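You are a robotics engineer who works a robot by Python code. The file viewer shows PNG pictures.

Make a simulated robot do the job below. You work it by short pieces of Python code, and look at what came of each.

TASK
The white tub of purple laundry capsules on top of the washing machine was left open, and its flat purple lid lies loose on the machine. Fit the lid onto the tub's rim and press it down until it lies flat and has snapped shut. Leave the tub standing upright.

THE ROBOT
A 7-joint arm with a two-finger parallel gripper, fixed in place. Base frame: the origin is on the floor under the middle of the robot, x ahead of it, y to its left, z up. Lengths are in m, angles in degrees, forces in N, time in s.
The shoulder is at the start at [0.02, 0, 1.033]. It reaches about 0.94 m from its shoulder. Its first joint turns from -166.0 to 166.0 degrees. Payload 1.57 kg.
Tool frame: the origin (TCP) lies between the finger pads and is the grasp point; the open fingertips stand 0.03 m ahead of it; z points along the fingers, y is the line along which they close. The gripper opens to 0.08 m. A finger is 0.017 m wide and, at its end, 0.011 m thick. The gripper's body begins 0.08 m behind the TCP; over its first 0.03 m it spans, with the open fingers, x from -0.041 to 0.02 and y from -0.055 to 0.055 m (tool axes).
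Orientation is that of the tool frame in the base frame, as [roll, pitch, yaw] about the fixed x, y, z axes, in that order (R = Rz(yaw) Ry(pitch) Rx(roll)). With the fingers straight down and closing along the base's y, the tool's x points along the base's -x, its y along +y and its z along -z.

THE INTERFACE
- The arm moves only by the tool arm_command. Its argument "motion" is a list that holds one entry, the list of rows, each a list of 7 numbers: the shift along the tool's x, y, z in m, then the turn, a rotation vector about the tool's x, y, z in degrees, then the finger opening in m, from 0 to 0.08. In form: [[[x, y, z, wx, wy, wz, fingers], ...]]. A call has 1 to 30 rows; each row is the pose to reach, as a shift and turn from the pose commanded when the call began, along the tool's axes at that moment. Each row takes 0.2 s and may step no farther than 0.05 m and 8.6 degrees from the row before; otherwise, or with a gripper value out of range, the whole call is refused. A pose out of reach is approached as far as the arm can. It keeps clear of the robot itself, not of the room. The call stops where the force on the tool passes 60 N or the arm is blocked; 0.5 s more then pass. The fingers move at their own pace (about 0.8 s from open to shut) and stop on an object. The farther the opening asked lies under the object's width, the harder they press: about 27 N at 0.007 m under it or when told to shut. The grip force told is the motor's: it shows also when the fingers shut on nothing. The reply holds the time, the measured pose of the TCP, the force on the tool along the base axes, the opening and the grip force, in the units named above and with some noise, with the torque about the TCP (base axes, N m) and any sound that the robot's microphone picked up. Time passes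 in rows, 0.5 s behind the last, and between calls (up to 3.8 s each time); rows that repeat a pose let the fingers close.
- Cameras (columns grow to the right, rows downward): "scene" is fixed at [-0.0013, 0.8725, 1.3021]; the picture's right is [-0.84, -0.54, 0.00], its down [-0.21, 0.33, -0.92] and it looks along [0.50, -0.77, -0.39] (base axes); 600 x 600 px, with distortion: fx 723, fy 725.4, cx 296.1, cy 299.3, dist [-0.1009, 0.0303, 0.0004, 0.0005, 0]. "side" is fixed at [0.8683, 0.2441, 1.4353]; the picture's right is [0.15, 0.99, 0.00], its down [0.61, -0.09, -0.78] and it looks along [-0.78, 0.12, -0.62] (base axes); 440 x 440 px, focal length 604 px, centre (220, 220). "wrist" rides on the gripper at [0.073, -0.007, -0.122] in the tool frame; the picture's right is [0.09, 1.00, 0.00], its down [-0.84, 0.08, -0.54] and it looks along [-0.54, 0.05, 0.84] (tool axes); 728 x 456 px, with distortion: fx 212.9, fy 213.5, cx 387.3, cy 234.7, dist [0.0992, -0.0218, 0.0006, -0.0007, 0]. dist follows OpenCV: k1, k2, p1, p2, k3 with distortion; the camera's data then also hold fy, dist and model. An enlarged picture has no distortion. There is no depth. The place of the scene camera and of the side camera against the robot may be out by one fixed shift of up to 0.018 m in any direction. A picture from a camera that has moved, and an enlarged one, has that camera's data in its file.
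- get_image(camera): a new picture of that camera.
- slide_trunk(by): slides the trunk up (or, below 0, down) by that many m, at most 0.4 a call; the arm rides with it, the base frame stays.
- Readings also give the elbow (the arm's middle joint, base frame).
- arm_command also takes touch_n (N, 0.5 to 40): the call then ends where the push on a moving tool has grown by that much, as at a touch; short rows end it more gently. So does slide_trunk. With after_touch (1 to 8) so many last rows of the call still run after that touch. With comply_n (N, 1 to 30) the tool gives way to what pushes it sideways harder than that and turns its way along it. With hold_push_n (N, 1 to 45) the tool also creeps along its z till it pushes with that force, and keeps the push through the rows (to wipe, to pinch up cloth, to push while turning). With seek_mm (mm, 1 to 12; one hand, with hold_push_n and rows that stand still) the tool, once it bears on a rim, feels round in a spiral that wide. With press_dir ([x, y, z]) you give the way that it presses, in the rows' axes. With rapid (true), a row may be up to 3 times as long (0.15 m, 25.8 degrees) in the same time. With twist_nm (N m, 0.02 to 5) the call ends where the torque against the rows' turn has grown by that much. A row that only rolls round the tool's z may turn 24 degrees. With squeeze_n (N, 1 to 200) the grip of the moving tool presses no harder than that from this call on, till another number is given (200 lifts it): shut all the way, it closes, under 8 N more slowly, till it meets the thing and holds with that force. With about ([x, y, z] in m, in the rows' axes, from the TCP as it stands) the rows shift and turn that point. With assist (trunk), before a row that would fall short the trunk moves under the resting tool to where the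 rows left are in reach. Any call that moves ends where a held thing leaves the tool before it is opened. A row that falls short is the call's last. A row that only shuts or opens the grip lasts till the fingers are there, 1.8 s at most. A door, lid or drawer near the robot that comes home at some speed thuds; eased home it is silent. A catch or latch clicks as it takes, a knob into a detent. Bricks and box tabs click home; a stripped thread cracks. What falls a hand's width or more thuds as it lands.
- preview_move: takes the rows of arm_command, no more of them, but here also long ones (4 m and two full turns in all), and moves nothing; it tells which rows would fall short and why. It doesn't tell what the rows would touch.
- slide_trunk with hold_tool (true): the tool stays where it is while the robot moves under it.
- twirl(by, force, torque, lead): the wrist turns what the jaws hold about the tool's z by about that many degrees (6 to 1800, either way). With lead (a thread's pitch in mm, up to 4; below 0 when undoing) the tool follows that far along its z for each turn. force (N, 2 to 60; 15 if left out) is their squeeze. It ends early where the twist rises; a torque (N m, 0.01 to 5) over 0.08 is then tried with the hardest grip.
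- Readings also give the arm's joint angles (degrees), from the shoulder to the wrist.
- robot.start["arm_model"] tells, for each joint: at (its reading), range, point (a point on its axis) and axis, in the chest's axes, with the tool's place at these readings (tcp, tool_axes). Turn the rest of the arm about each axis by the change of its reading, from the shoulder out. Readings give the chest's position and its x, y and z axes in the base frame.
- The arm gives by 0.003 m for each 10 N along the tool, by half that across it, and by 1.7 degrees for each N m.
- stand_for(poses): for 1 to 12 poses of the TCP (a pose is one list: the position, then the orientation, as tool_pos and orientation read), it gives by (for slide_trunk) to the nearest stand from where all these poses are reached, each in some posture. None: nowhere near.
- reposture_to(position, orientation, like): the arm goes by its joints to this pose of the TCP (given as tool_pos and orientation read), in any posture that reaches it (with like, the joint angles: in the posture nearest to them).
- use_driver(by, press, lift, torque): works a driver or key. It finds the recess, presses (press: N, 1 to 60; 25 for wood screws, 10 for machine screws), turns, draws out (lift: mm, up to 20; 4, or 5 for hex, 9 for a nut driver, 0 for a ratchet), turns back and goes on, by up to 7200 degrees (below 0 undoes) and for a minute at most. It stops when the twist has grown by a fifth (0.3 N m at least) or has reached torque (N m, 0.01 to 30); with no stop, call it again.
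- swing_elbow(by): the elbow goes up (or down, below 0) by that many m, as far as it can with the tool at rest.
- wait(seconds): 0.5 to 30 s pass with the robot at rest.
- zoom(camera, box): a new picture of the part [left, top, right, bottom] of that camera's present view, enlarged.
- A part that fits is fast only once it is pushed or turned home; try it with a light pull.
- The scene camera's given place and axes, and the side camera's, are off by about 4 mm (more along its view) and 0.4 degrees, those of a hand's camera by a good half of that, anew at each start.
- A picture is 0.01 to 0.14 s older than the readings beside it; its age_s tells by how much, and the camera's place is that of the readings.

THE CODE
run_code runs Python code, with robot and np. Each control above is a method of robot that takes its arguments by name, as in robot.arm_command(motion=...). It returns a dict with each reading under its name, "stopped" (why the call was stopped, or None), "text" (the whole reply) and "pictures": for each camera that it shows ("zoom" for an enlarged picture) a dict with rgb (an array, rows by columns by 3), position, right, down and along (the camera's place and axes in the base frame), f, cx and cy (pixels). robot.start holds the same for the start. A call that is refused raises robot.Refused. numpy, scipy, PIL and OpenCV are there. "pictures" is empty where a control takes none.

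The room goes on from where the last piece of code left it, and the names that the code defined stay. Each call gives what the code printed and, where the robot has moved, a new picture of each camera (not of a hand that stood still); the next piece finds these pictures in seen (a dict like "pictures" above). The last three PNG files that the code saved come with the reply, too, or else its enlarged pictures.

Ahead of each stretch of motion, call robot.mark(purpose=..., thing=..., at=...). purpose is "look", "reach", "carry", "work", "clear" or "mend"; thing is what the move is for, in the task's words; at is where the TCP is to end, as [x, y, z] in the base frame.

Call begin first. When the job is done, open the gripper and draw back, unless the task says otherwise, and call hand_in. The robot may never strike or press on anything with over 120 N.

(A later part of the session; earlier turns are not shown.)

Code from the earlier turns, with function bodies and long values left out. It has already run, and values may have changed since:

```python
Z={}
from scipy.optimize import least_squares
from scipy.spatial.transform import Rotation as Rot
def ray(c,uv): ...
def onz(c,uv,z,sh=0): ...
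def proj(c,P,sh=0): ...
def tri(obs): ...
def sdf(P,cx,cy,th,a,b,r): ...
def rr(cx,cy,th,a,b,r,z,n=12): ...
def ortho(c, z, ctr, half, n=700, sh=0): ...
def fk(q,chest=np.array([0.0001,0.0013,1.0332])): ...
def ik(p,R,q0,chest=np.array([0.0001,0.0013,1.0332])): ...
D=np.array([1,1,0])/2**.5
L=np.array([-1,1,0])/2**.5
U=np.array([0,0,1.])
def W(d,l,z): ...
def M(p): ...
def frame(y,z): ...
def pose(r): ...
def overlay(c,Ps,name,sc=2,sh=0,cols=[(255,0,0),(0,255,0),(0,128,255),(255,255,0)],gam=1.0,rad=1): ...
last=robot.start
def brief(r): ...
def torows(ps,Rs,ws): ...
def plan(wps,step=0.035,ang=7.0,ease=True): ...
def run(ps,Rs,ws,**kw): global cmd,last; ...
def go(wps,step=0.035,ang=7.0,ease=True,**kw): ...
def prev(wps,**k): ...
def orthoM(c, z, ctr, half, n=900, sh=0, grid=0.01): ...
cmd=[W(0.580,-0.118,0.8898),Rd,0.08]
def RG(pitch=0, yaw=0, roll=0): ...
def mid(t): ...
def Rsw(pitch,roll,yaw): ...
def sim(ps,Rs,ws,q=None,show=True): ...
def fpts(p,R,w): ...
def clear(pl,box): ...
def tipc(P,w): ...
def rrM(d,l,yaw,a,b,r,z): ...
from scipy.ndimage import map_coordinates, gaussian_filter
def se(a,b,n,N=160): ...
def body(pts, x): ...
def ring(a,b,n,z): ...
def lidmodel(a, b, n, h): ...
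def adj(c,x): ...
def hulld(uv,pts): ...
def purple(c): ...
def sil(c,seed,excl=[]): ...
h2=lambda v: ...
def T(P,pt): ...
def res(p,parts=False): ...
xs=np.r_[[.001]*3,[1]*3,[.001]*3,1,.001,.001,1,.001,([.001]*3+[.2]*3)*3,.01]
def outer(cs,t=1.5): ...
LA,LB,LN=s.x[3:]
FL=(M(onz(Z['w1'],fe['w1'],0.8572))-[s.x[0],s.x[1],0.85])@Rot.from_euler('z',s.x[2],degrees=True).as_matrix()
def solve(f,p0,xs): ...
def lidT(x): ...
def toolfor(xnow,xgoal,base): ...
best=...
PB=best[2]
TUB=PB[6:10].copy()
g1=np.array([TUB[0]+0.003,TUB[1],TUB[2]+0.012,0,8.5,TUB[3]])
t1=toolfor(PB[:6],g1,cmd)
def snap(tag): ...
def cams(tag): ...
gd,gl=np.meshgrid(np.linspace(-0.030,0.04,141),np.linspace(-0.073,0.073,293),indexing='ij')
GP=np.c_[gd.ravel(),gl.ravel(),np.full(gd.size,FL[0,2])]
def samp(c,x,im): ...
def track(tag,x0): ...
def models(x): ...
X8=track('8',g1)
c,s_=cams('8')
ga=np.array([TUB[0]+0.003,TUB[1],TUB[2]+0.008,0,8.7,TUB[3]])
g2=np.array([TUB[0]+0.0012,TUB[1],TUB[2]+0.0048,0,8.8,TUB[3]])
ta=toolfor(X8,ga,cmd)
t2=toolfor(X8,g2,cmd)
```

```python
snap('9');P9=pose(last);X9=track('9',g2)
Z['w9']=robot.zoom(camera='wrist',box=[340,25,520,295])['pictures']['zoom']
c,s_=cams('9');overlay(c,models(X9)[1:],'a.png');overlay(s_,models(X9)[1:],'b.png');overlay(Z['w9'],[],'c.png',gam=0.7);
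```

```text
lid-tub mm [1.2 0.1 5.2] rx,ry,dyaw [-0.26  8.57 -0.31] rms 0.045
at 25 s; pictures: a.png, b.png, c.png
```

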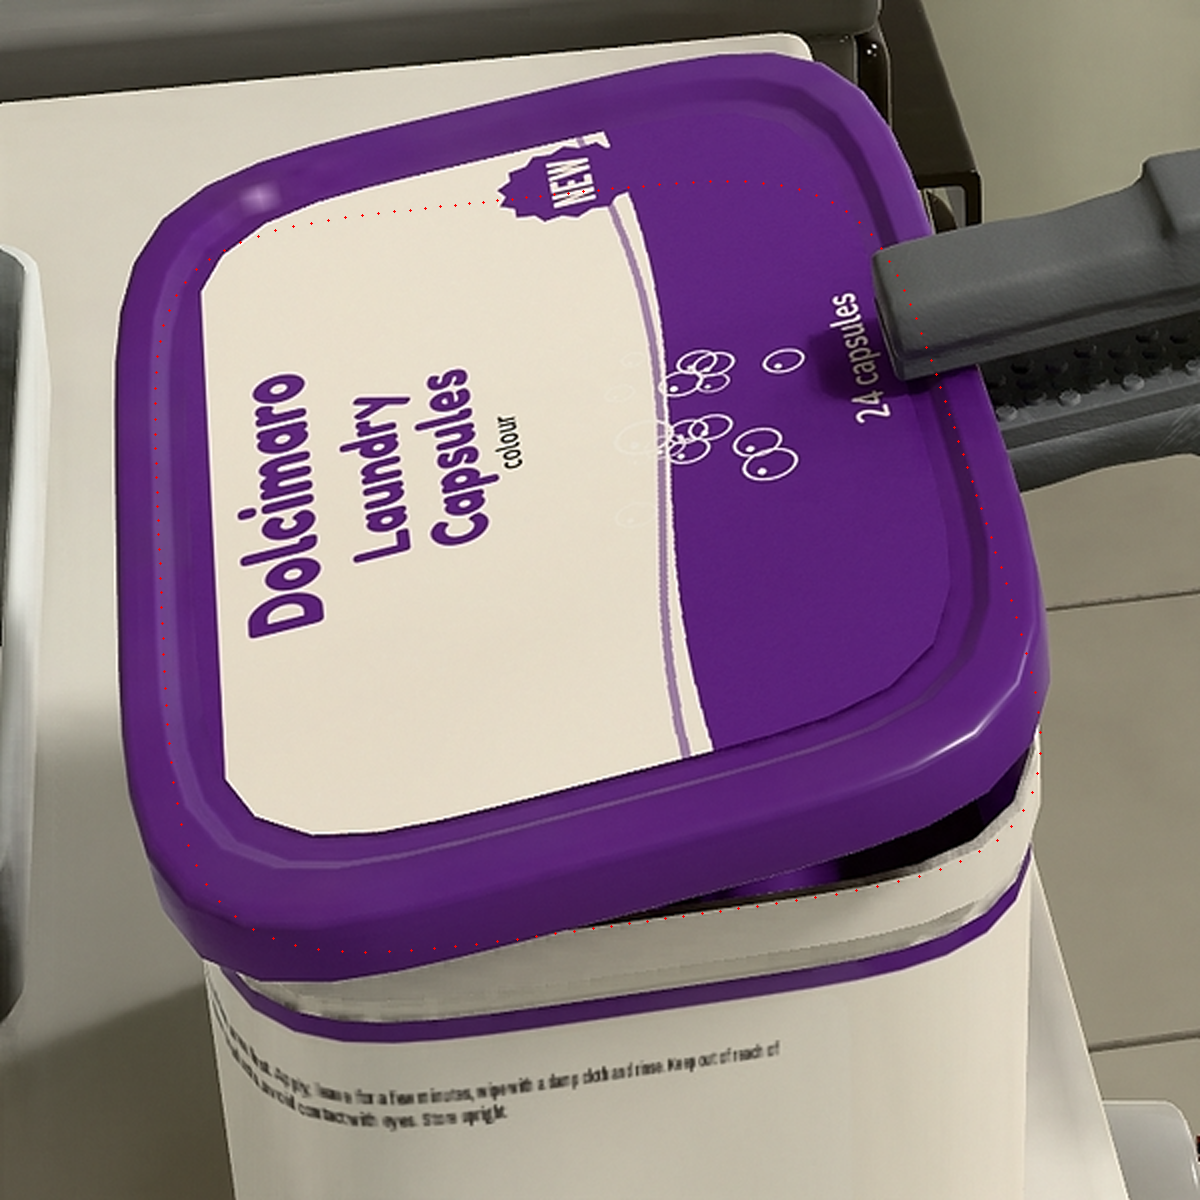

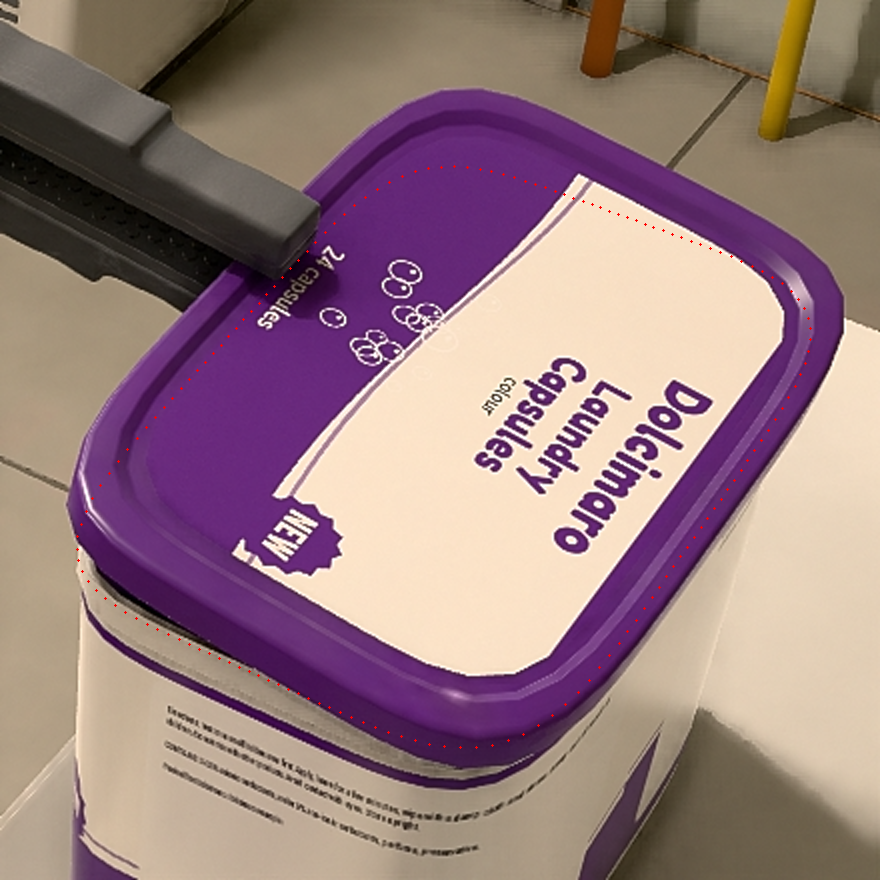

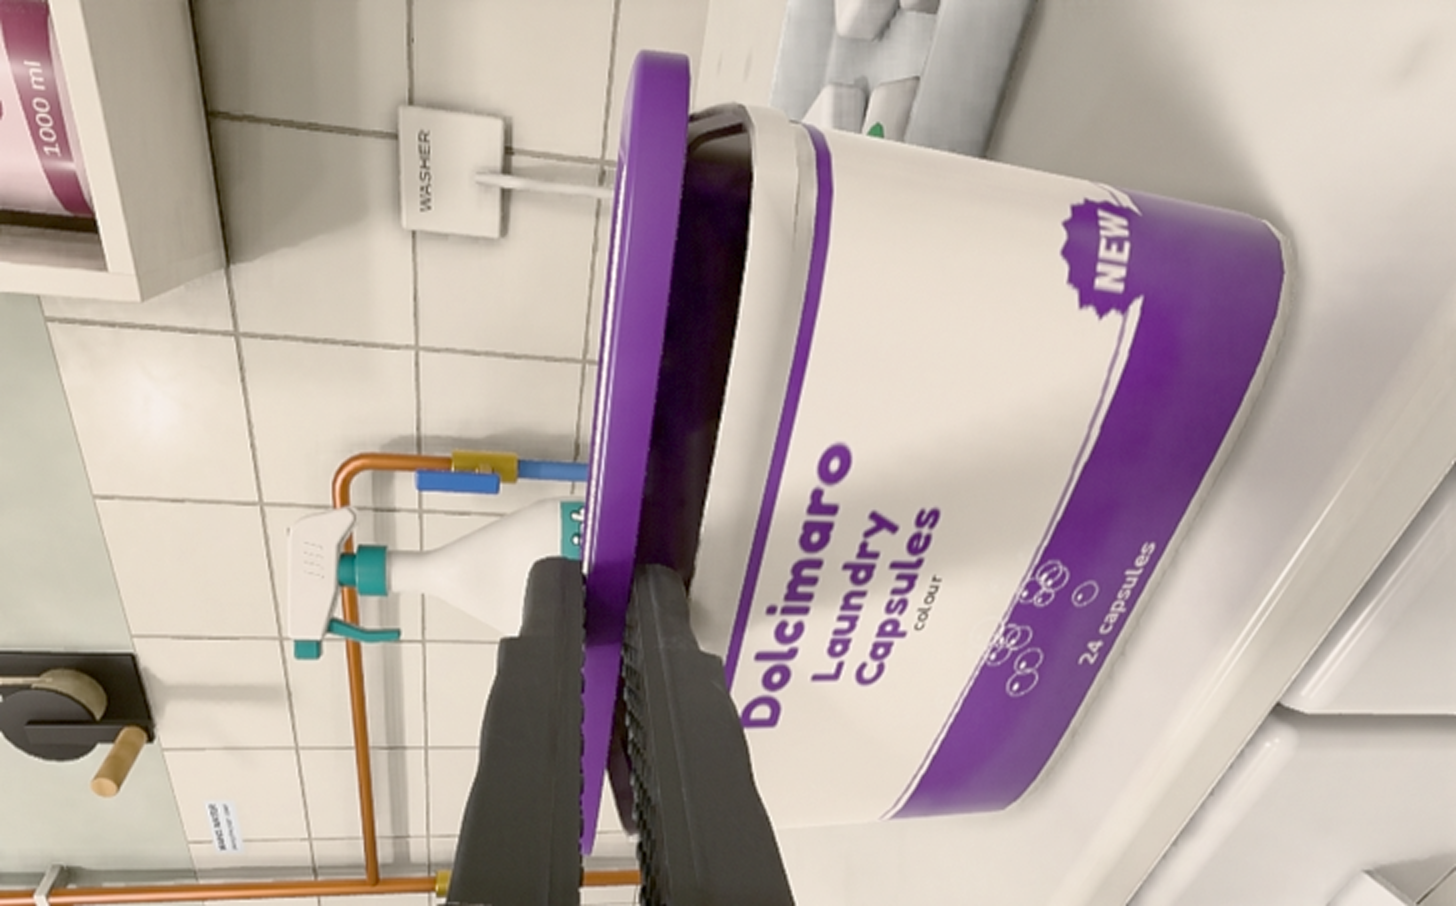

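```python
piv=body(np.array([[0.052,0,0.004]]),X9)[0]
dR=Rot.from_rotvec(L*np.radians(1.2)).as_matrix()
p3=piv+dR@(cmd[0]-piv);R3=dR@cmd[1];print(M(p3-cmd[0]))
Dt=Rot.from_euler('z',TUB[3],degrees=True).apply(D)
robot.mark(purpose='clear',thing='purple lid',at=(p3-0.018*Dt).tolist())
r=run([p3]*2,[R3]*2,[0.014]*2);print(r['text'])
snap('10');X10=track('10',X9)
Z['w10']=robot.zoom(camera='wrist',box=[340,25,520,295])['pictures']['zoom']
```

```text
[ 0.0005 -0.      0.0026]
t 25.6 stop None | dlz [0.5296 0.0897 0.9882] ori [-99.3, 0.3, -43.7] | F(dlz) [ 0.1 -0.8  0.6] M [-0.01 -0.01  0.02] | w 0.0137 0.0 | q [-25.9, 29.3, 40.9, 140.2, 19.9, -70.5, -113.3] chest z 1.0332
time: 25.6
tool_pos: [0.3111, 0.4379, 0.9882]
orientation: [-99.3, 0.3, -43.7]
force: [0.6, -0.5, 0.6]
moment: [0.0, -0.02, 0.02]
width: 0.0137
grasp_force: 0.0
joint angles: [-25.9, 29.3, 40.9, 140.2, 19.9, -70.5, -113.3]
elbow: [0.1906, 0.1074, 1.3341]
joints allow a turn about the tool's z of: [360.0, -70.0]
trunk travel left (down, up): [-0.048, 0.067]
chest position: [0.0002, 0.0013, 1.0332]
chest axes: [[1.0, 0.0, -0.0001], [0.0, 1.0, 0.0], [0.0001, 0.0, 1.0]]
lid-tub mm [1.6 0.3 3.5] rx,ry,dyaw [ 0.07 10.81 -0.28] rms 0.045
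at 26 s; pictures: scene, wrist, side, 078_zoom.png, 079_zoom.png, 080_zoom.png
```

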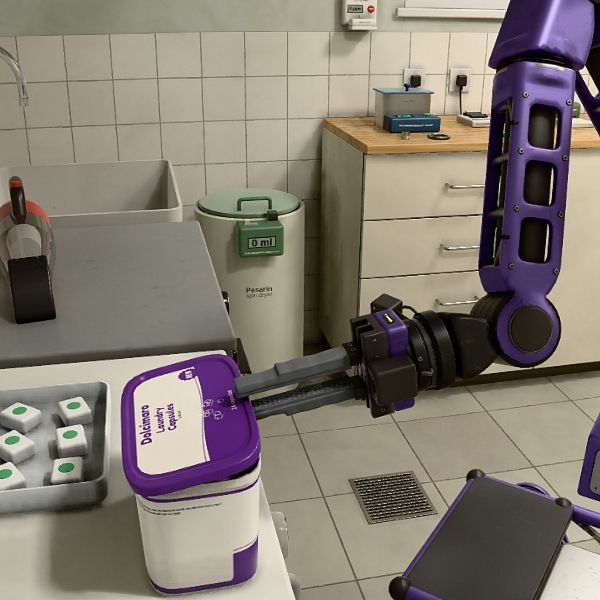

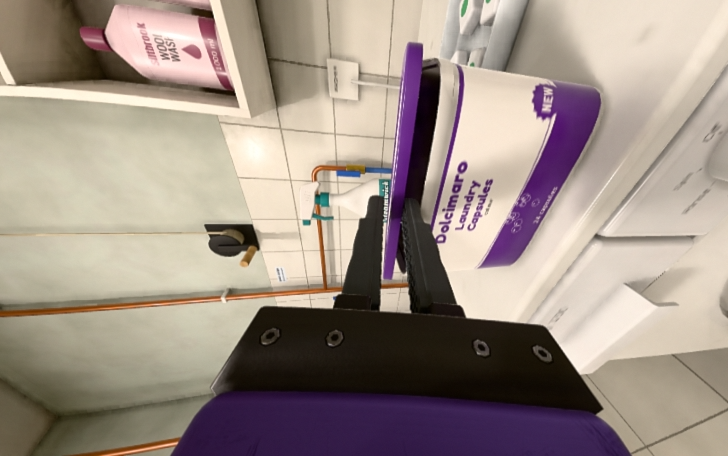

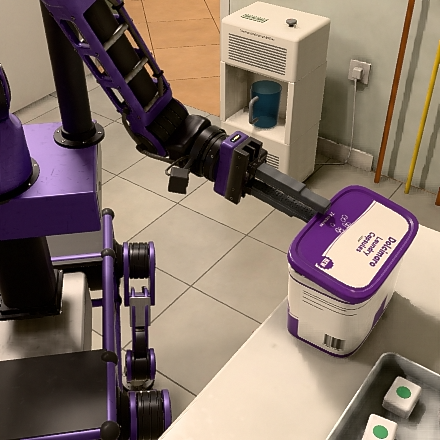

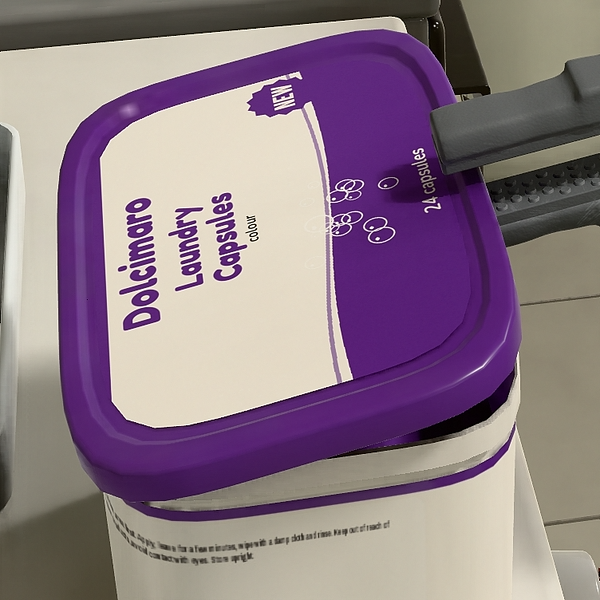

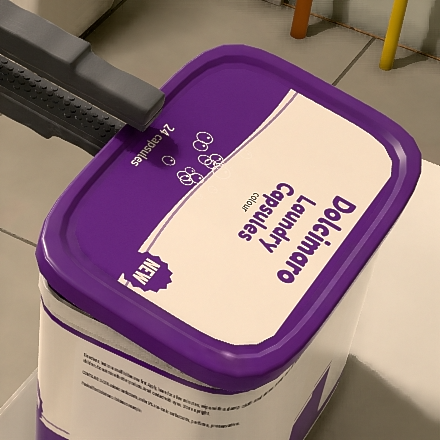

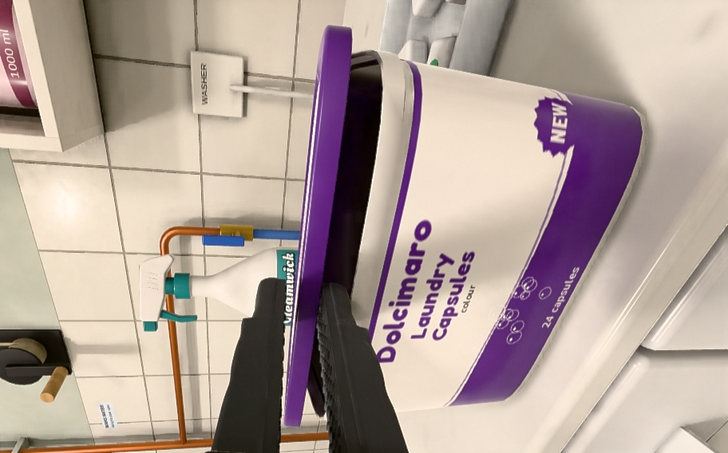

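```python
r=go([(p3-0.020*Dt+0.0004*U,R3,0.014)],step=0.003);print(r['text'])
```

```text
t 27.8 stop None | dlz [0.5096 0.0897 0.9886] ori [-99.3, 0.3, -43.7] | F(dlz) [-0.4 -0.8  0.6] M [-0.01 -0.04  0.  ] | w 0.0137 0.1 | q [-26.3, 27.6, 41.6, 143.6, 21.1, -72.4, -112.2] chest z 1.0332
time: 27.8
tool_pos: [0.2969, 0.4238, 0.9886]
orientation: [-99.3, 0.3, -43.7]
force: [0.3, -0.8, 0.6]
moment: [0.02, -0.03, 0.0]
width: 0.0137
grasp_force: 0.1
joint angles: [-26.3, 27.6, 41.6, 143.6, 21.1, -72.4, -112.2]
elbow: [0.1829, 0.1074, 1.341]
joints allow a turn about the tool's z of: [360.0, -70.0]
trunk travel left (down, up): [-0.048, 0.067]
chest position: [0.0001, 0.0013, 1.0332]
chest axes: [[1.0, 0.0, 0.0], [0.0, 1.0, 0.0], [0.0, 0.0, 1.0]]
at 28 s; pictures: scene, wrist, side
```

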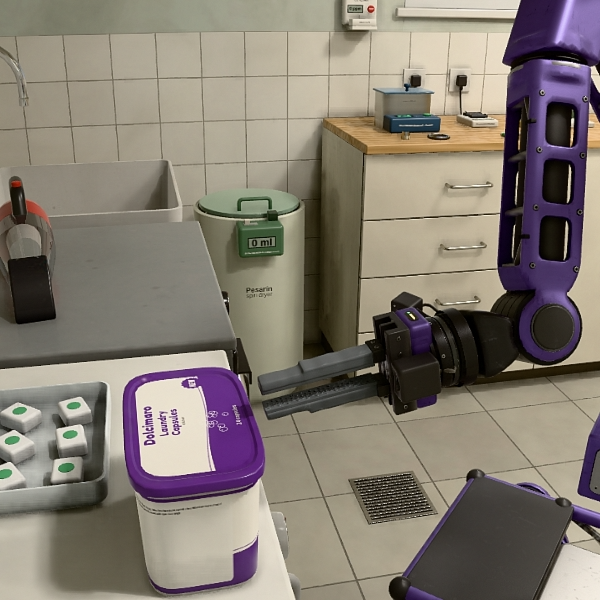

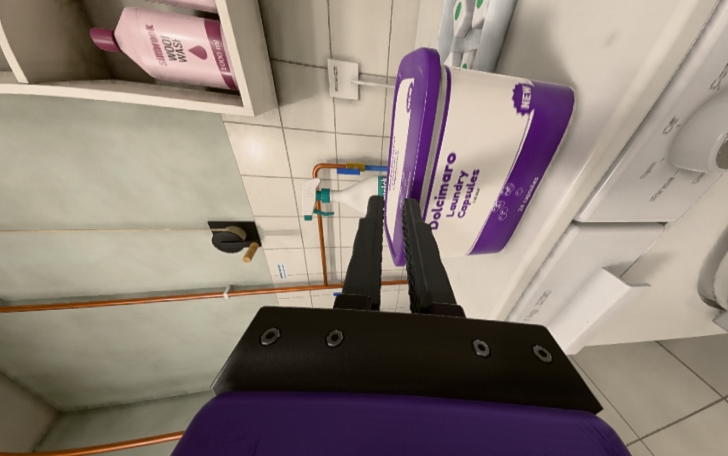

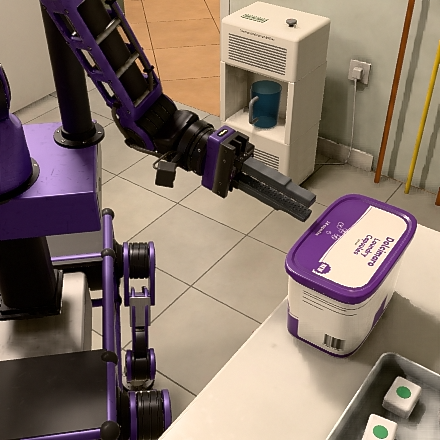

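```python
snap('11');X11=track('11',np.r_[TUB[:2],TUB[2]-0.003,0,2,TUB[3]])
Z['w11']=robot.zoom(camera='wrist',box=[370,50,550,295])['pictures']['zoom']
c,s_=cams('11');overlay(c,[],'a.png');overlay(s_,[],'b.png');overlay(Z['w11'],[],'c.png',gam=0.8);
```

```text
lid-tub mm [ 0.2  0.4 -4.2] rx,ry,dyaw [ 0.08 -0.05  0.14] rms 0.042
at 28 s; pictures: a.png, b.png, c.png
```

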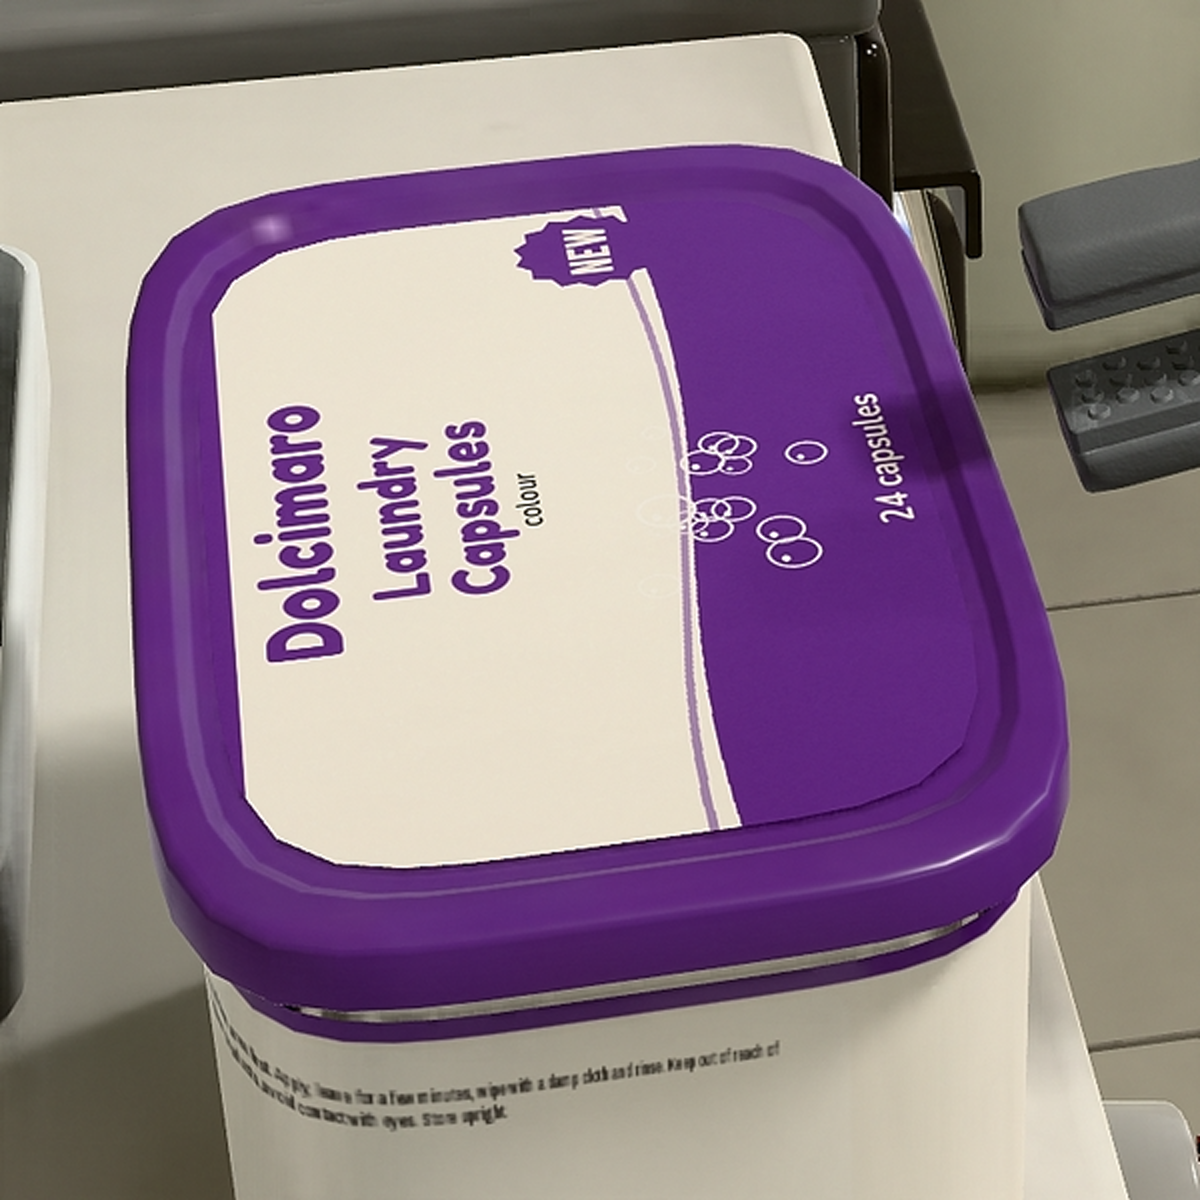

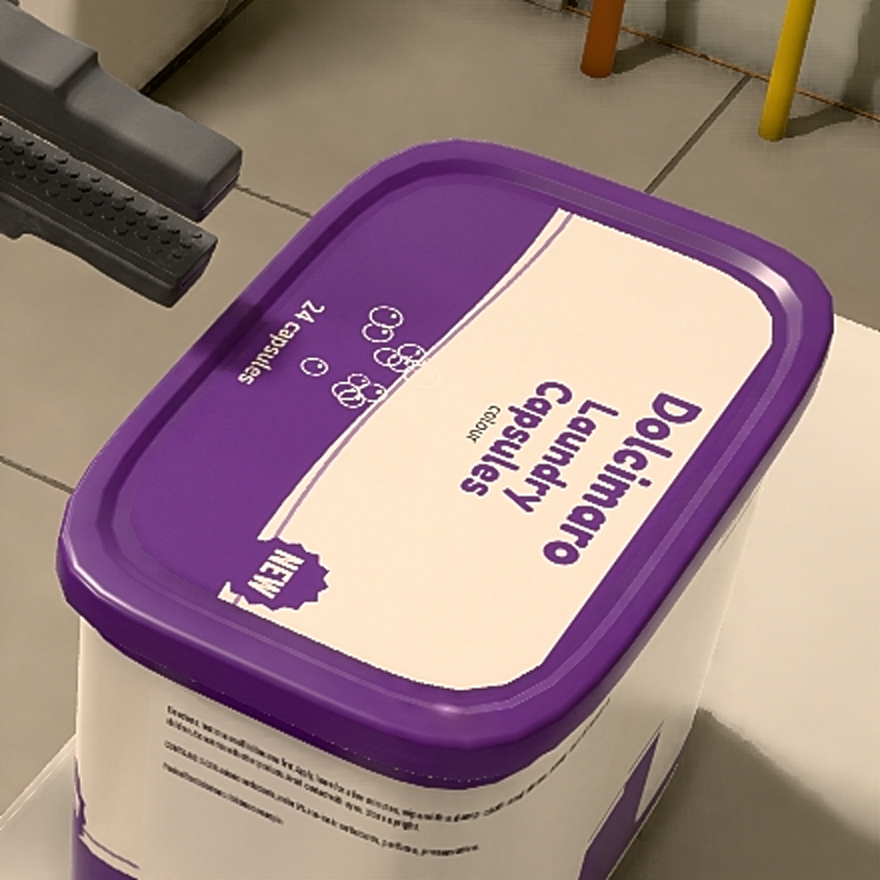

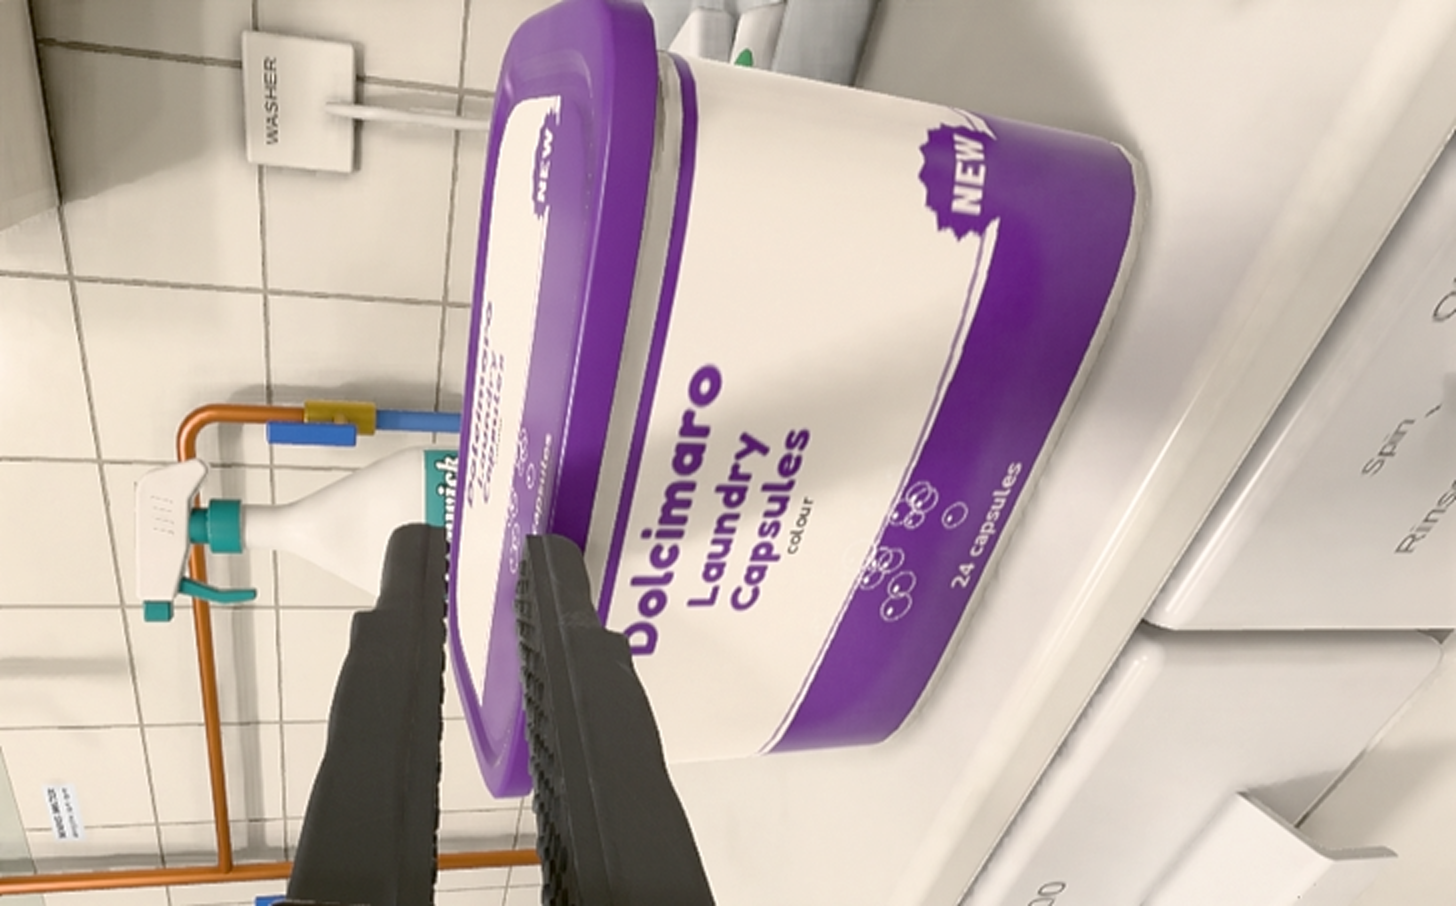

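```python
Rp=Rsw(90,0,TUB[3])
ctr=X11[:2].copy()
lidbox=np.array([[0.5455,-0.005,0.85],[0.656,0.177,0.9705]])
for y1,y2 in ((1.4,1.4),(8,8),(12,10)):
    wps=[(W(0.522,0.088,1.018),Rsw(22,80,y1*0.5),0.018),
     (W(0.565,0.087,1.036),Rsw(52,48,y2),0.045),
     (W(0.597,ctr[1],1.028),Rsw(83,8,2),0.08),
     (W(*ctr,1.012),Rp,0.08)]
    pl=plan(wps);print(len(pl[0]));sim(*pl,show=(y1==8));print(sim(*pl,show=False).round());print(clear(pl,lidbox));prev(wps)
```

```text
23
[ -31.   44.   44.   68.  151.  -79. -155.]
[ 9.  9. 11. 14. 14. 15. 16. 17. 18. 20. 21. 21. 22. 22. 23. 24. 24. 25.
 26. 26. 22. 16. 11.]
every row is in reach
23
[ -24.   24.   43.  143.   23.  -66. -111.] [0.511 0.088 0.997] [0.544 0.089 1.009 0.537 0.09  0.973]
[ -22.   21.   45.  142.   24.  -59. -109.] [0.514 0.088 1.005] [0.548 0.088 1.015 0.538 0.09  0.979]
[ -20.   17.   46.  141.   25.  -50. -107.] [0.518 0.088 1.012] [0.552 0.088 1.021 0.54  0.092 0.985]
[ -18.   14.   47.  139.   26.  -41. -105.] [0.522 0.088 1.018] [0.557 0.087 1.025 0.542 0.093 0.988]
[ -18.   12.   47.  136.   32.  -34. -105.] [0.527 0.088 1.022] [0.563 0.085 1.028 0.544 0.094 0.99 ]
[ -18.   11.   45.  133.   39.  -27. -109.] [0.533 0.088 1.025] [0.57  0.083 1.03  0.547 0.095 0.991]
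[ -21.   10.   42.  129.   51.  -20. -116.] [0.539 0.088 1.029] [0.578 0.08  1.032 0.551 0.097 0.992]
[ -25.   10.   37.  125.   72.  -15. -133.] [0.546 0.087 1.032] [0.586 0.078 1.032 0.554 0.1   0.994]
[ -25.   11.   36.  120.  105.  -13. -162.] [0.553 0.087 1.034] [0.594 0.075 1.032 0.557 0.103 0.995]
[ -17.   14.   45.  116.  127.  -18. -181.] [0.56  0.087 1.036] [0.601 0.073 1.03  0.559 0.106 0.996]
[ -13.   18.   51.  111.  137.  -24. -188.] [0.566 0.087 1.036] [0.606 0.07  1.027 0.561 0.109 0.997]
[ -15.   20.   50.  107.  139.  -31. -185.] [0.57  0.087 1.036] [0.61  0.065 1.025 0.564 0.112 0.997]
[ -17.   22.   49.  103.  141.  -37. -182.] [0.575 0.087 1.036] [0.613 0.06  1.022 0.567 0.115 0.997]
[ -20.   24.   48.   99.  142.  -43. -179.] [0.579 0.086 1.035] [0.615 0.055 1.019 0.571 0.118 0.997]
[ -22.   27.   47.   95.  144.  -48. -176.] [0.583 0.086 1.034] [0.616 0.051 1.016 0.574 0.122 0.998]
[ -23.   29.   46.   91.  146.  -54. -173.] [0.587 0.086 1.033] [0.616 0.047 1.012 0.578 0.125 0.998]
[ -25.   31.   45.   87.  148.  -58. -170.] [0.59  0.086 1.032] [0.615 0.043 1.009 0.581 0.128 0.998]
[ -27.   33.   44.   83.  149.  -63. -167.] [0.593 0.086 1.031] [0.614 0.04  1.005 0.585 0.131 0.998]
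[ -28.   35.   43.   79.  151.  -66. -165.] [0.595 0.086 1.029] [0.612 0.038 1.002 0.589 0.134 0.998]
[ -29.   37.   43.   76.  152.  -70. -163.] [0.597 0.086 1.028] [0.609 0.036 0.999 0.592 0.136 0.997]
[ -30.   39.   41.   73.  153.  -73. -160.] [0.599 0.086 1.024] [0.607 0.035 0.994 0.595 0.137 0.993]
[ -32.   41.   41.   70.  153.  -76. -158.] [0.6   0.086 1.017] [0.604 0.035 0.988 0.597 0.137 0.987]
[ -33.   43.   40.   68.  154.  -78. -156.] [0.601 0.086 1.012] [0.602 0.035 0.982 0.599 0.137 0.982]
[ -33.   43.   40.   68.  154.  -78. -156.]
[ 9.  9. 11. 14. 14. 15. 16. 18. 19. 20. 21. 22. 22. 23. 23. 24. 25. 25.
 26. 26. 22. 16. 11.]
every row is in reach
24
[ -34.   42.   37.   68.  155.  -77. -157.]
[ 9.  9. 11. 14. 14. 15. 16. 17. 19. 20. 21. 21. 22. 22. 23. 24. 24. 25.
 25. 26. 26. 22. 16. 11.]
every row is in reach
at 28 s; pictures: scene, wrist, side
```

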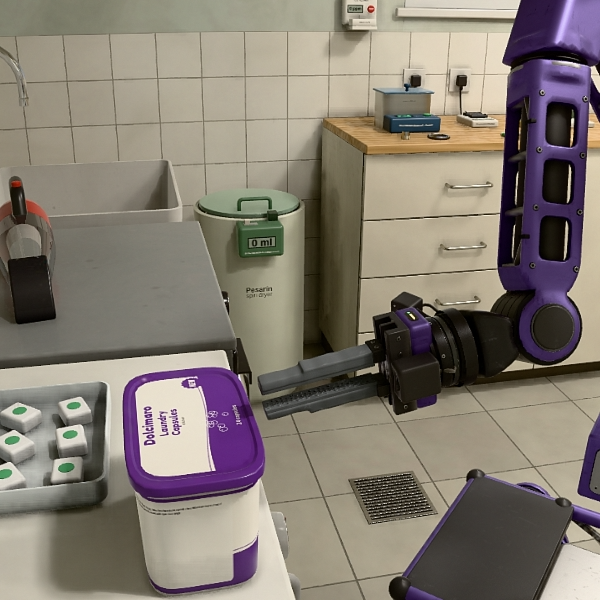

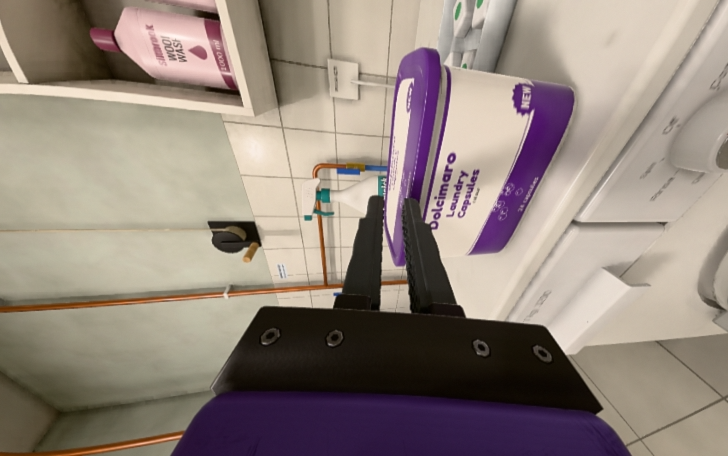

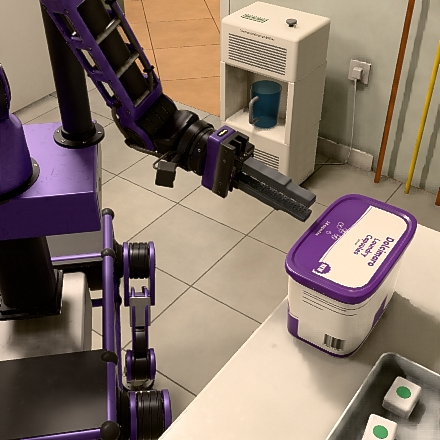

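```python
def mk(y2):
    return [(W(0.520,0.088,1.018),Rsw(23,80,y2*0.45),0.018),
     (W(0.565,0.087,1.036),Rsw(52,48-y2*0.5,y2),0.045),
     (W(0.597,ctr[1],1.028),Rsw(83,8-y2*0.8,y2*0.8+1.4),0.08),
     (W(*ctr,1.012),Rp,0.08)]
for y2 in (-6,-12,-18):
    wps=mk(y2);pl=plan(wps);print(y2,len(pl[0]));print(sim(*pl,show=True).round());print(clear(pl,lidbox));prev(wps)
```

```text
-6 22
[ -25.   25.   43.  143.   24.  -68. -111.] [0.51  0.088 0.996] [0.544 0.088 1.008 0.536 0.089 0.972]
[ -24.   22.   45.  142.   28.  -62. -111.] [0.513 0.088 1.003] [0.546 0.087 1.014 0.537 0.089 0.977]
[ -23.   18.   46.  140.   33.  -55. -110.] [0.515 0.088 1.01 ] [0.55  0.085 1.019 0.538 0.09  0.983]
[ -22.   15.   47.  138.   39.  -47. -111.] [0.519 0.088 1.016] [0.553 0.084 1.023 0.539 0.09  0.987]
[ -22.   13.   47.  136.   46.  -41. -113.] [0.523 0.088 1.02 ] [0.558 0.081 1.026 0.541 0.091 0.989]
[ -22.   12.   46.  132.   54.  -36. -117.] [0.528 0.088 1.024] [0.564 0.079 1.029 0.544 0.093 0.99 ]
[ -23.   12.   45.  129.   66.  -31. -124.] [0.535 0.088 1.028] [0.572 0.076 1.031 0.548 0.095 0.992]
[ -24.   12.   44.  125.   80.  -28. -134.] [0.542 0.087 1.031] [0.579 0.073 1.032 0.552 0.097 0.993]
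[ -23.   13.   45.  120.   95.  -28. -145.] [0.55  0.087 1.033] [0.587 0.069 1.032 0.557 0.1   0.994]
[ -21.   15.   47.  116.  109.  -29. -156.] [0.557 0.087 1.035] [0.595 0.066 1.031 0.561 0.104 0.995]
[ -18.   18.   50.  111.  120.  -33. -163.] [0.564 0.087 1.036] [0.601 0.063 1.029 0.565 0.107 0.996]
[ -18.   21.   51.  107.  126.  -39. -165.] [0.569 0.087 1.036] [0.605 0.058 1.026 0.568 0.111 0.996]
[ -19.   24.   52.  102.  130.  -45. -166.] [0.575 0.087 1.036] [0.608 0.054 1.023 0.571 0.114 0.996]
[ -20.   27.   52.   97.  134.  -50. -165.] [0.58  0.086 1.035] [0.61  0.05  1.02  0.575 0.118 0.996]
[ -21.   30.   51.   92.  137.  -55. -164.] [0.584 0.086 1.034] [0.612 0.046 1.016 0.578 0.122 0.996]
[ -23.   33.   51.   88.  140.  -60. -163.] [0.588 0.086 1.033] [0.612 0.042 1.012 0.582 0.126 0.997]
[ -24.   35.   50.   84.  142.  -64. -162.] [0.592 0.086 1.031] [0.612 0.04  1.008 0.586 0.129 0.997]
[ -25.   37.   50.   80.  144.  -68. -160.] [0.595 0.086 1.03 ] [0.611 0.037 1.004 0.589 0.133 0.997]
[ -26.   39.   49.   76.  146.  -72. -159.] [0.597 0.086 1.028] [0.609 0.035 1.    0.592 0.136 0.997]
[ -27.   41.   48.   73.  147.  -75. -157.] [0.599 0.086 1.024] [0.607 0.035 0.995 0.595 0.136 0.993]
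[ -28.   43.   47.   70.  148.  -77. -155.] [0.6   0.086 1.018] [0.604 0.035 0.988 0.598 0.137 0.987]
[ -29.   45.   47.   68.  149.  -79. -153.] [0.601 0.086 1.012] [0.602 0.035 0.982 0.599 0.137 0.982]
[ -29.   45.   47.   68.  149.  -79. -153.]
[ 9. 10. 12. 14. 15. 15. 16. 17. 18. 20. 20. 21. 21. 22. 22. 23. 24. 25.
 25. 22. 17. 11.]
every row is in reach
-12 22
[ -26.   25.   43.  143.   25.  -68. -111.] [0.51  0.088 0.996] [0.543 0.088 1.008 0.536 0.089 0.972]
[ -25.   22.   45.  142.   29.  -63. -111.] [0.512 0.088 1.002] [0.546 0.086 1.013 0.537 0.089 0.977]
[ -24.   19.   46.  140.   35.  -57. -111.] [0.515 0.088 1.009] [0.549 0.085 1.018 0.538 0.089 0.982]
[ -24.   16.   47.  138.   41.  -51. -113.] [0.518 0.088 1.015] [0.552 0.083 1.023 0.539 0.089 0.986]
[ -24.   15.   47.  136.   49.  -45. -115.] [0.521 0.088 1.019] [0.556 0.08  1.025 0.541 0.09  0.989]
[ -24.   13.   47.  132.   57.  -40. -119.] [0.527 0.088 1.023] [0.562 0.078 1.028 0.543 0.091 0.99 ]
[ -24.   13.   46.  129.   68.  -36. -125.] [0.533 0.088 1.027] [0.569 0.074 1.031 0.547 0.093 0.991]
[ -24.   13.   46.  125.   80.  -34. -133.] [0.54  0.088 1.03 ] [0.577 0.071 1.032 0.551 0.095 0.993]
[ -24.   14.   46.  120.   93.  -33. -142.] [0.548 0.087 1.033] [0.584 0.068 1.033 0.556 0.098 0.994]
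[ -22.   16.   48.  116.  105.  -35. -150.] [0.556 0.087 1.035] [0.592 0.064 1.032 0.561 0.101 0.995]
[ -20.   19.   50.  111.  115.  -38. -157.] [0.563 0.087 1.036] [0.598 0.061 1.03  0.565 0.105 0.996]
[ -20.   22.   51.  106.  122.  -42. -160.] [0.568 0.087 1.036] [0.602 0.057 1.027 0.568 0.109 0.995]
[ -20.   25.   52.  102.  127.  -48. -161.] [0.574 0.087 1.036] [0.606 0.053 1.024 0.572 0.113 0.995]
[ -21.   28.   52.   97.  131.  -53. -162.] [0.579 0.086 1.035] [0.609 0.049 1.021 0.575 0.117 0.995]
[ -22.   31.   52.   92.  134.  -57. -162.] [0.584 0.086 1.034] [0.61  0.045 1.017 0.579 0.121 0.996]
[ -23.   33.   52.   87.  137.  -62. -161.] [0.588 0.086 1.033] [0.611 0.042 1.013 0.582 0.125 0.996]
[ -24.   36.   52.   83.  140.  -66. -160.] [0.592 0.086 1.031] [0.611 0.039 1.009 0.586 0.129 0.996]
[ -24.   38.   51.   79.  142.  -69. -159.] [0.595 0.086 1.03 ] [0.61  0.037 1.004 0.589 0.132 0.996]
[ -25.   40.   51.   76.  144.  -73. -158.] [0.597 0.086 1.028] [0.609 0.035 1.    0.592 0.135 0.996]
[ -27.   42.   50.   73.  145.  -76. -156.] [0.599 0.086 1.024] [0.606 0.035 0.995 0.595 0.136 0.993]
[ -28.   44.   49.   70.  146.  -78. -154.] [0.6   0.086 1.018] [0.604 0.035 0.988 0.598 0.137 0.987]
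[ -28.   45.   49.   68.  147.  -80. -153.] [0.601 0.086 1.012] [0.602 0.035 0.982 0.599 0.137 0.982]
[ -28.   45.   49.   68.  147.  -80. -153.]
[10. 10. 12. 14. 15. 15. 16. 17. 18. 19. 20. 20. 20. 21. 22. 22. 23. 24.
 25. 22. 16. 11.]
every row is in reach
-18 22
[ -26.   25.   43.  143.   25.  -69. -112.] [0.51  0.088 0.995] [0.543 0.088 1.008 0.536 0.089 0.972]
[ -25.   23.   44.  142.   30.  -65. -112.] [0.512 0.088 1.001] [0.545 0.086 1.012 0.537 0.089 0.976]
[ -25.   20.   46.  140.   36.  -59. -112.] [0.514 0.088 1.008] [0.548 0.084 1.017 0.537 0.088 0.981]
[ -25.   18.   47.  138.   43.  -54. -114.] [0.517 0.088 1.014] [0.551 0.082 1.022 0.539 0.088 0.985]
[ -25.   16.   47.  135.   51.  -49. -116.] [0.52  0.088 1.018] [0.555 0.079 1.025 0.54  0.089 0.988]
[ -25.   15.   47.  132.   59.  -45. -120.] [0.525 0.088 1.022] [0.56  0.077 1.027 0.543 0.09  0.989]
[ -25.   14.   47.  129.   69.  -41. -125.] [0.531 0.088 1.026] [0.566 0.073 1.03  0.546 0.091 0.991]
[ -25.   15.   47.  125.   80.  -39. -132.] [0.538 0.088 1.029] [0.573 0.07  1.032 0.55  0.093 0.992]
[ -25.   16.   48.  120.   91.  -39. -139.] [0.546 0.087 1.032] [0.581 0.067 1.033 0.555 0.096 0.993]
[ -24.   18.   49.  115.  102.  -40. -146.] [0.554 0.087 1.034] [0.588 0.063 1.033 0.56  0.099 0.994]
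[ -22.   20.   50.  111.  111.  -43. -152.] [0.561 0.087 1.036] [0.595 0.059 1.031 0.565 0.103 0.995]
[ -22.   23.   52.  106.  118.  -46. -155.] [0.567 0.087 1.036] [0.599 0.056 1.029 0.568 0.107 0.995]
[ -22.   26.   52.  101.  123.  -51. -157.] [0.573 0.087 1.036] [0.603 0.052 1.026 0.572 0.111 0.995]
[ -22.   29.   53.   96.  128.  -56. -159.] [0.578 0.087 1.035] [0.607 0.048 1.022 0.575 0.115 0.995]
[ -23.   31.   53.   92.  132.  -60. -159.] [0.583 0.086 1.034] [0.609 0.044 1.018 0.579 0.12  0.995]
[ -23.   34.   53.   87.  135.  -64. -159.] [0.588 0.086 1.033] [0.61  0.041 1.014 0.583 0.124 0.995]
[ -24.   37.   53.   83.  138.  -68. -158.] [0.591 0.086 1.031] [0.611 0.039 1.009 0.586 0.128 0.995]
[ -24.   39.   53.   79.  140.  -71. -158.] [0.595 0.086 1.03 ] [0.61  0.036 1.005 0.589 0.132 0.996]
[ -25.   41.   53.   76.  143.  -74. -157.] [0.597 0.086 1.028] [0.609 0.035 1.001 0.592 0.135 0.996]
[ -26.   43.   52.   73.  144.  -77. -155.] [0.599 0.086 1.024] [0.606 0.035 0.995 0.595 0.136 0.993]
[ -27.   45.   51.   70.  145.  -79. -153.] [0.6   0.086 1.018] [0.604 0.035 0.988 0.598 0.136 0.987]
[ -28.   46.   50.   68.  146.  -80. -152.] [0.601 0.086 1.012] [0.602 0.035 0.982 0.599 0.137 0.982]
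[ -28.   46.   50.   68.  146.  -80. -152.]
[10. 10. 11. 14. 15. 15. 15. 16. 17. 18. 19. 20. 20. 20. 21. 22. 22. 24.
 24. 22. 16. 11.]
every row is in reach
at 28 s; pictures: scene, wrist, side
```

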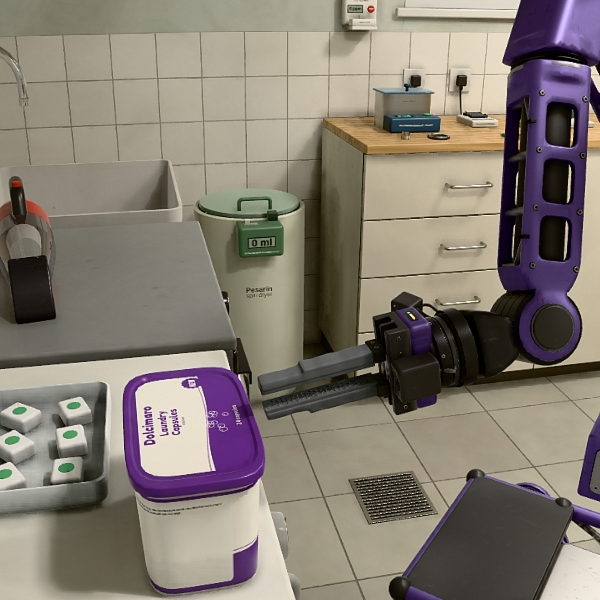

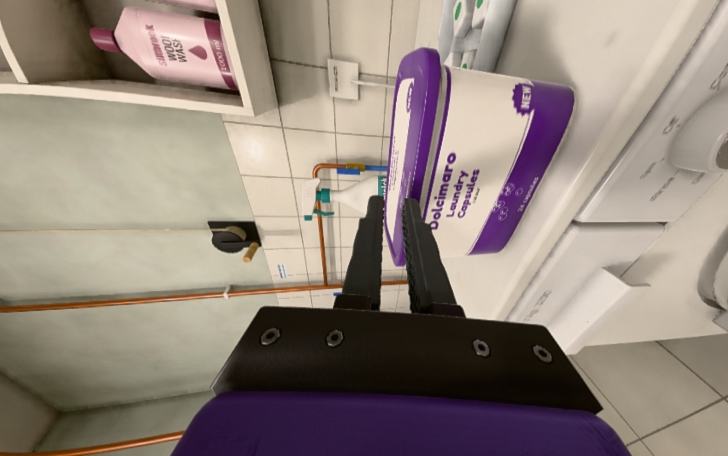

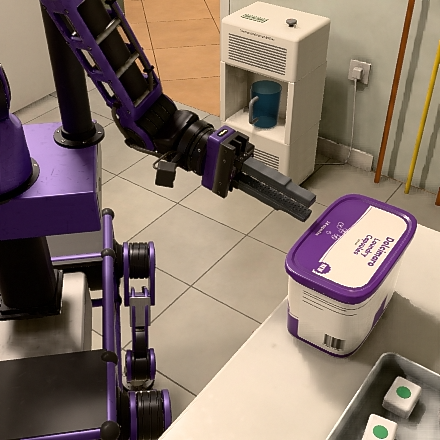

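```python
wps=mk(-12);wps[-1]=(W(*ctr,1.009),Rp,0.08)
robot.mark(purpose='reach',thing='purple lid',at=W(*ctr,1.0).tolist())
r=go(wps)
```

```text
t 32.6 stop None | dlz [0.6005 0.0879 1.0058] ori [180.0, -0.4, -133.2] | F(dlz) [ 0.1  0.5 -0.6] M [-0.   -0.03  0.01] | w 0.0795 0.1 | q [-25.0, 50.2, 58.9, 67.7, 138.7, -83.2, -148.9] chest z 1.0327
at 33 s; pictures: scene, wrist, side
```

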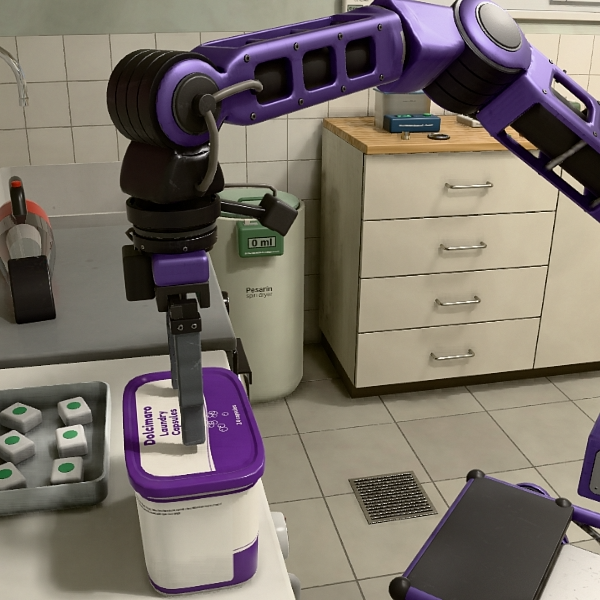

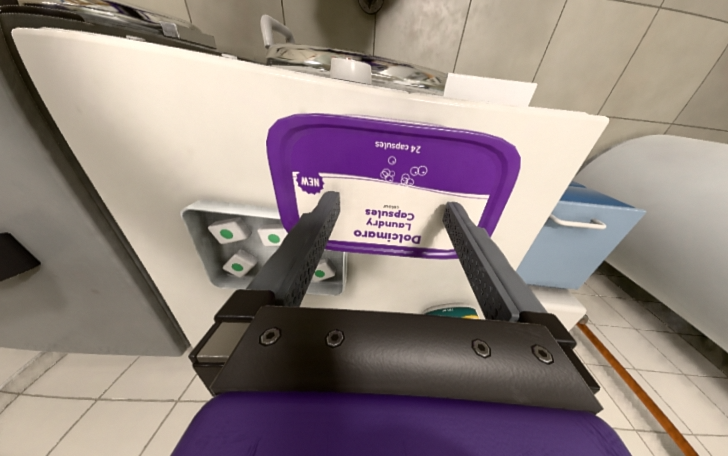

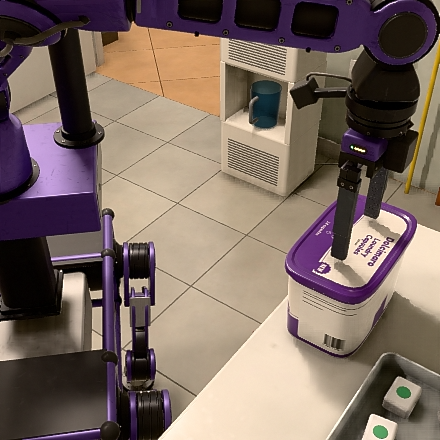

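```python
robot.mark(purpose='work',thing='purple lid',at=W(*ctr,0.997).tolist())
r=go([(W(*ctr,0.985),Rp,0.08)],step=0.002,ease=False,touch_n=35);print(r['text'])
```

```text
t 35.2 stop None | dlz [0.5994 0.0875 0.9975] ori [-180.0, 0.3, -133.1] | F(dlz) [ 0.  -2.1 30.1] M [-0.07  0.07  0.03] | w 0.0795 0.0 | q [-24.5, 50.5, 58.9, 69.2, 138.0, -81.5, -148.3] chest z 1.0333
time: 35.2
tool_pos: [0.362, 0.4857, 0.9975]
orientation: [-180.0, 0.3, -133.1]
force: [1.5, -1.5, 30.1]
moment: [-0.1, 0.0, 0.03]
width: 0.0795
grasp_force: 0.0
joint angles: [-24.5, 50.5, 58.9, 69.2, 138.0, -81.5, -148.3]
elbow: [0.2727, 0.1488, 1.2465]
joints allow a turn about the tool's z of: [330.0, -30.0]
trunk travel left (down, up): [-0.048, 0.067]
chest position: [-0.0014, -0.0014, 1.0333]
chest axes: [[1.0, 0.0, 0.0011], [0.0, 1.0, 0.0017], [-0.0011, -0.0017, 1.0]]
heard: snap
at 35 s; pictures: scene, wrist, side
```

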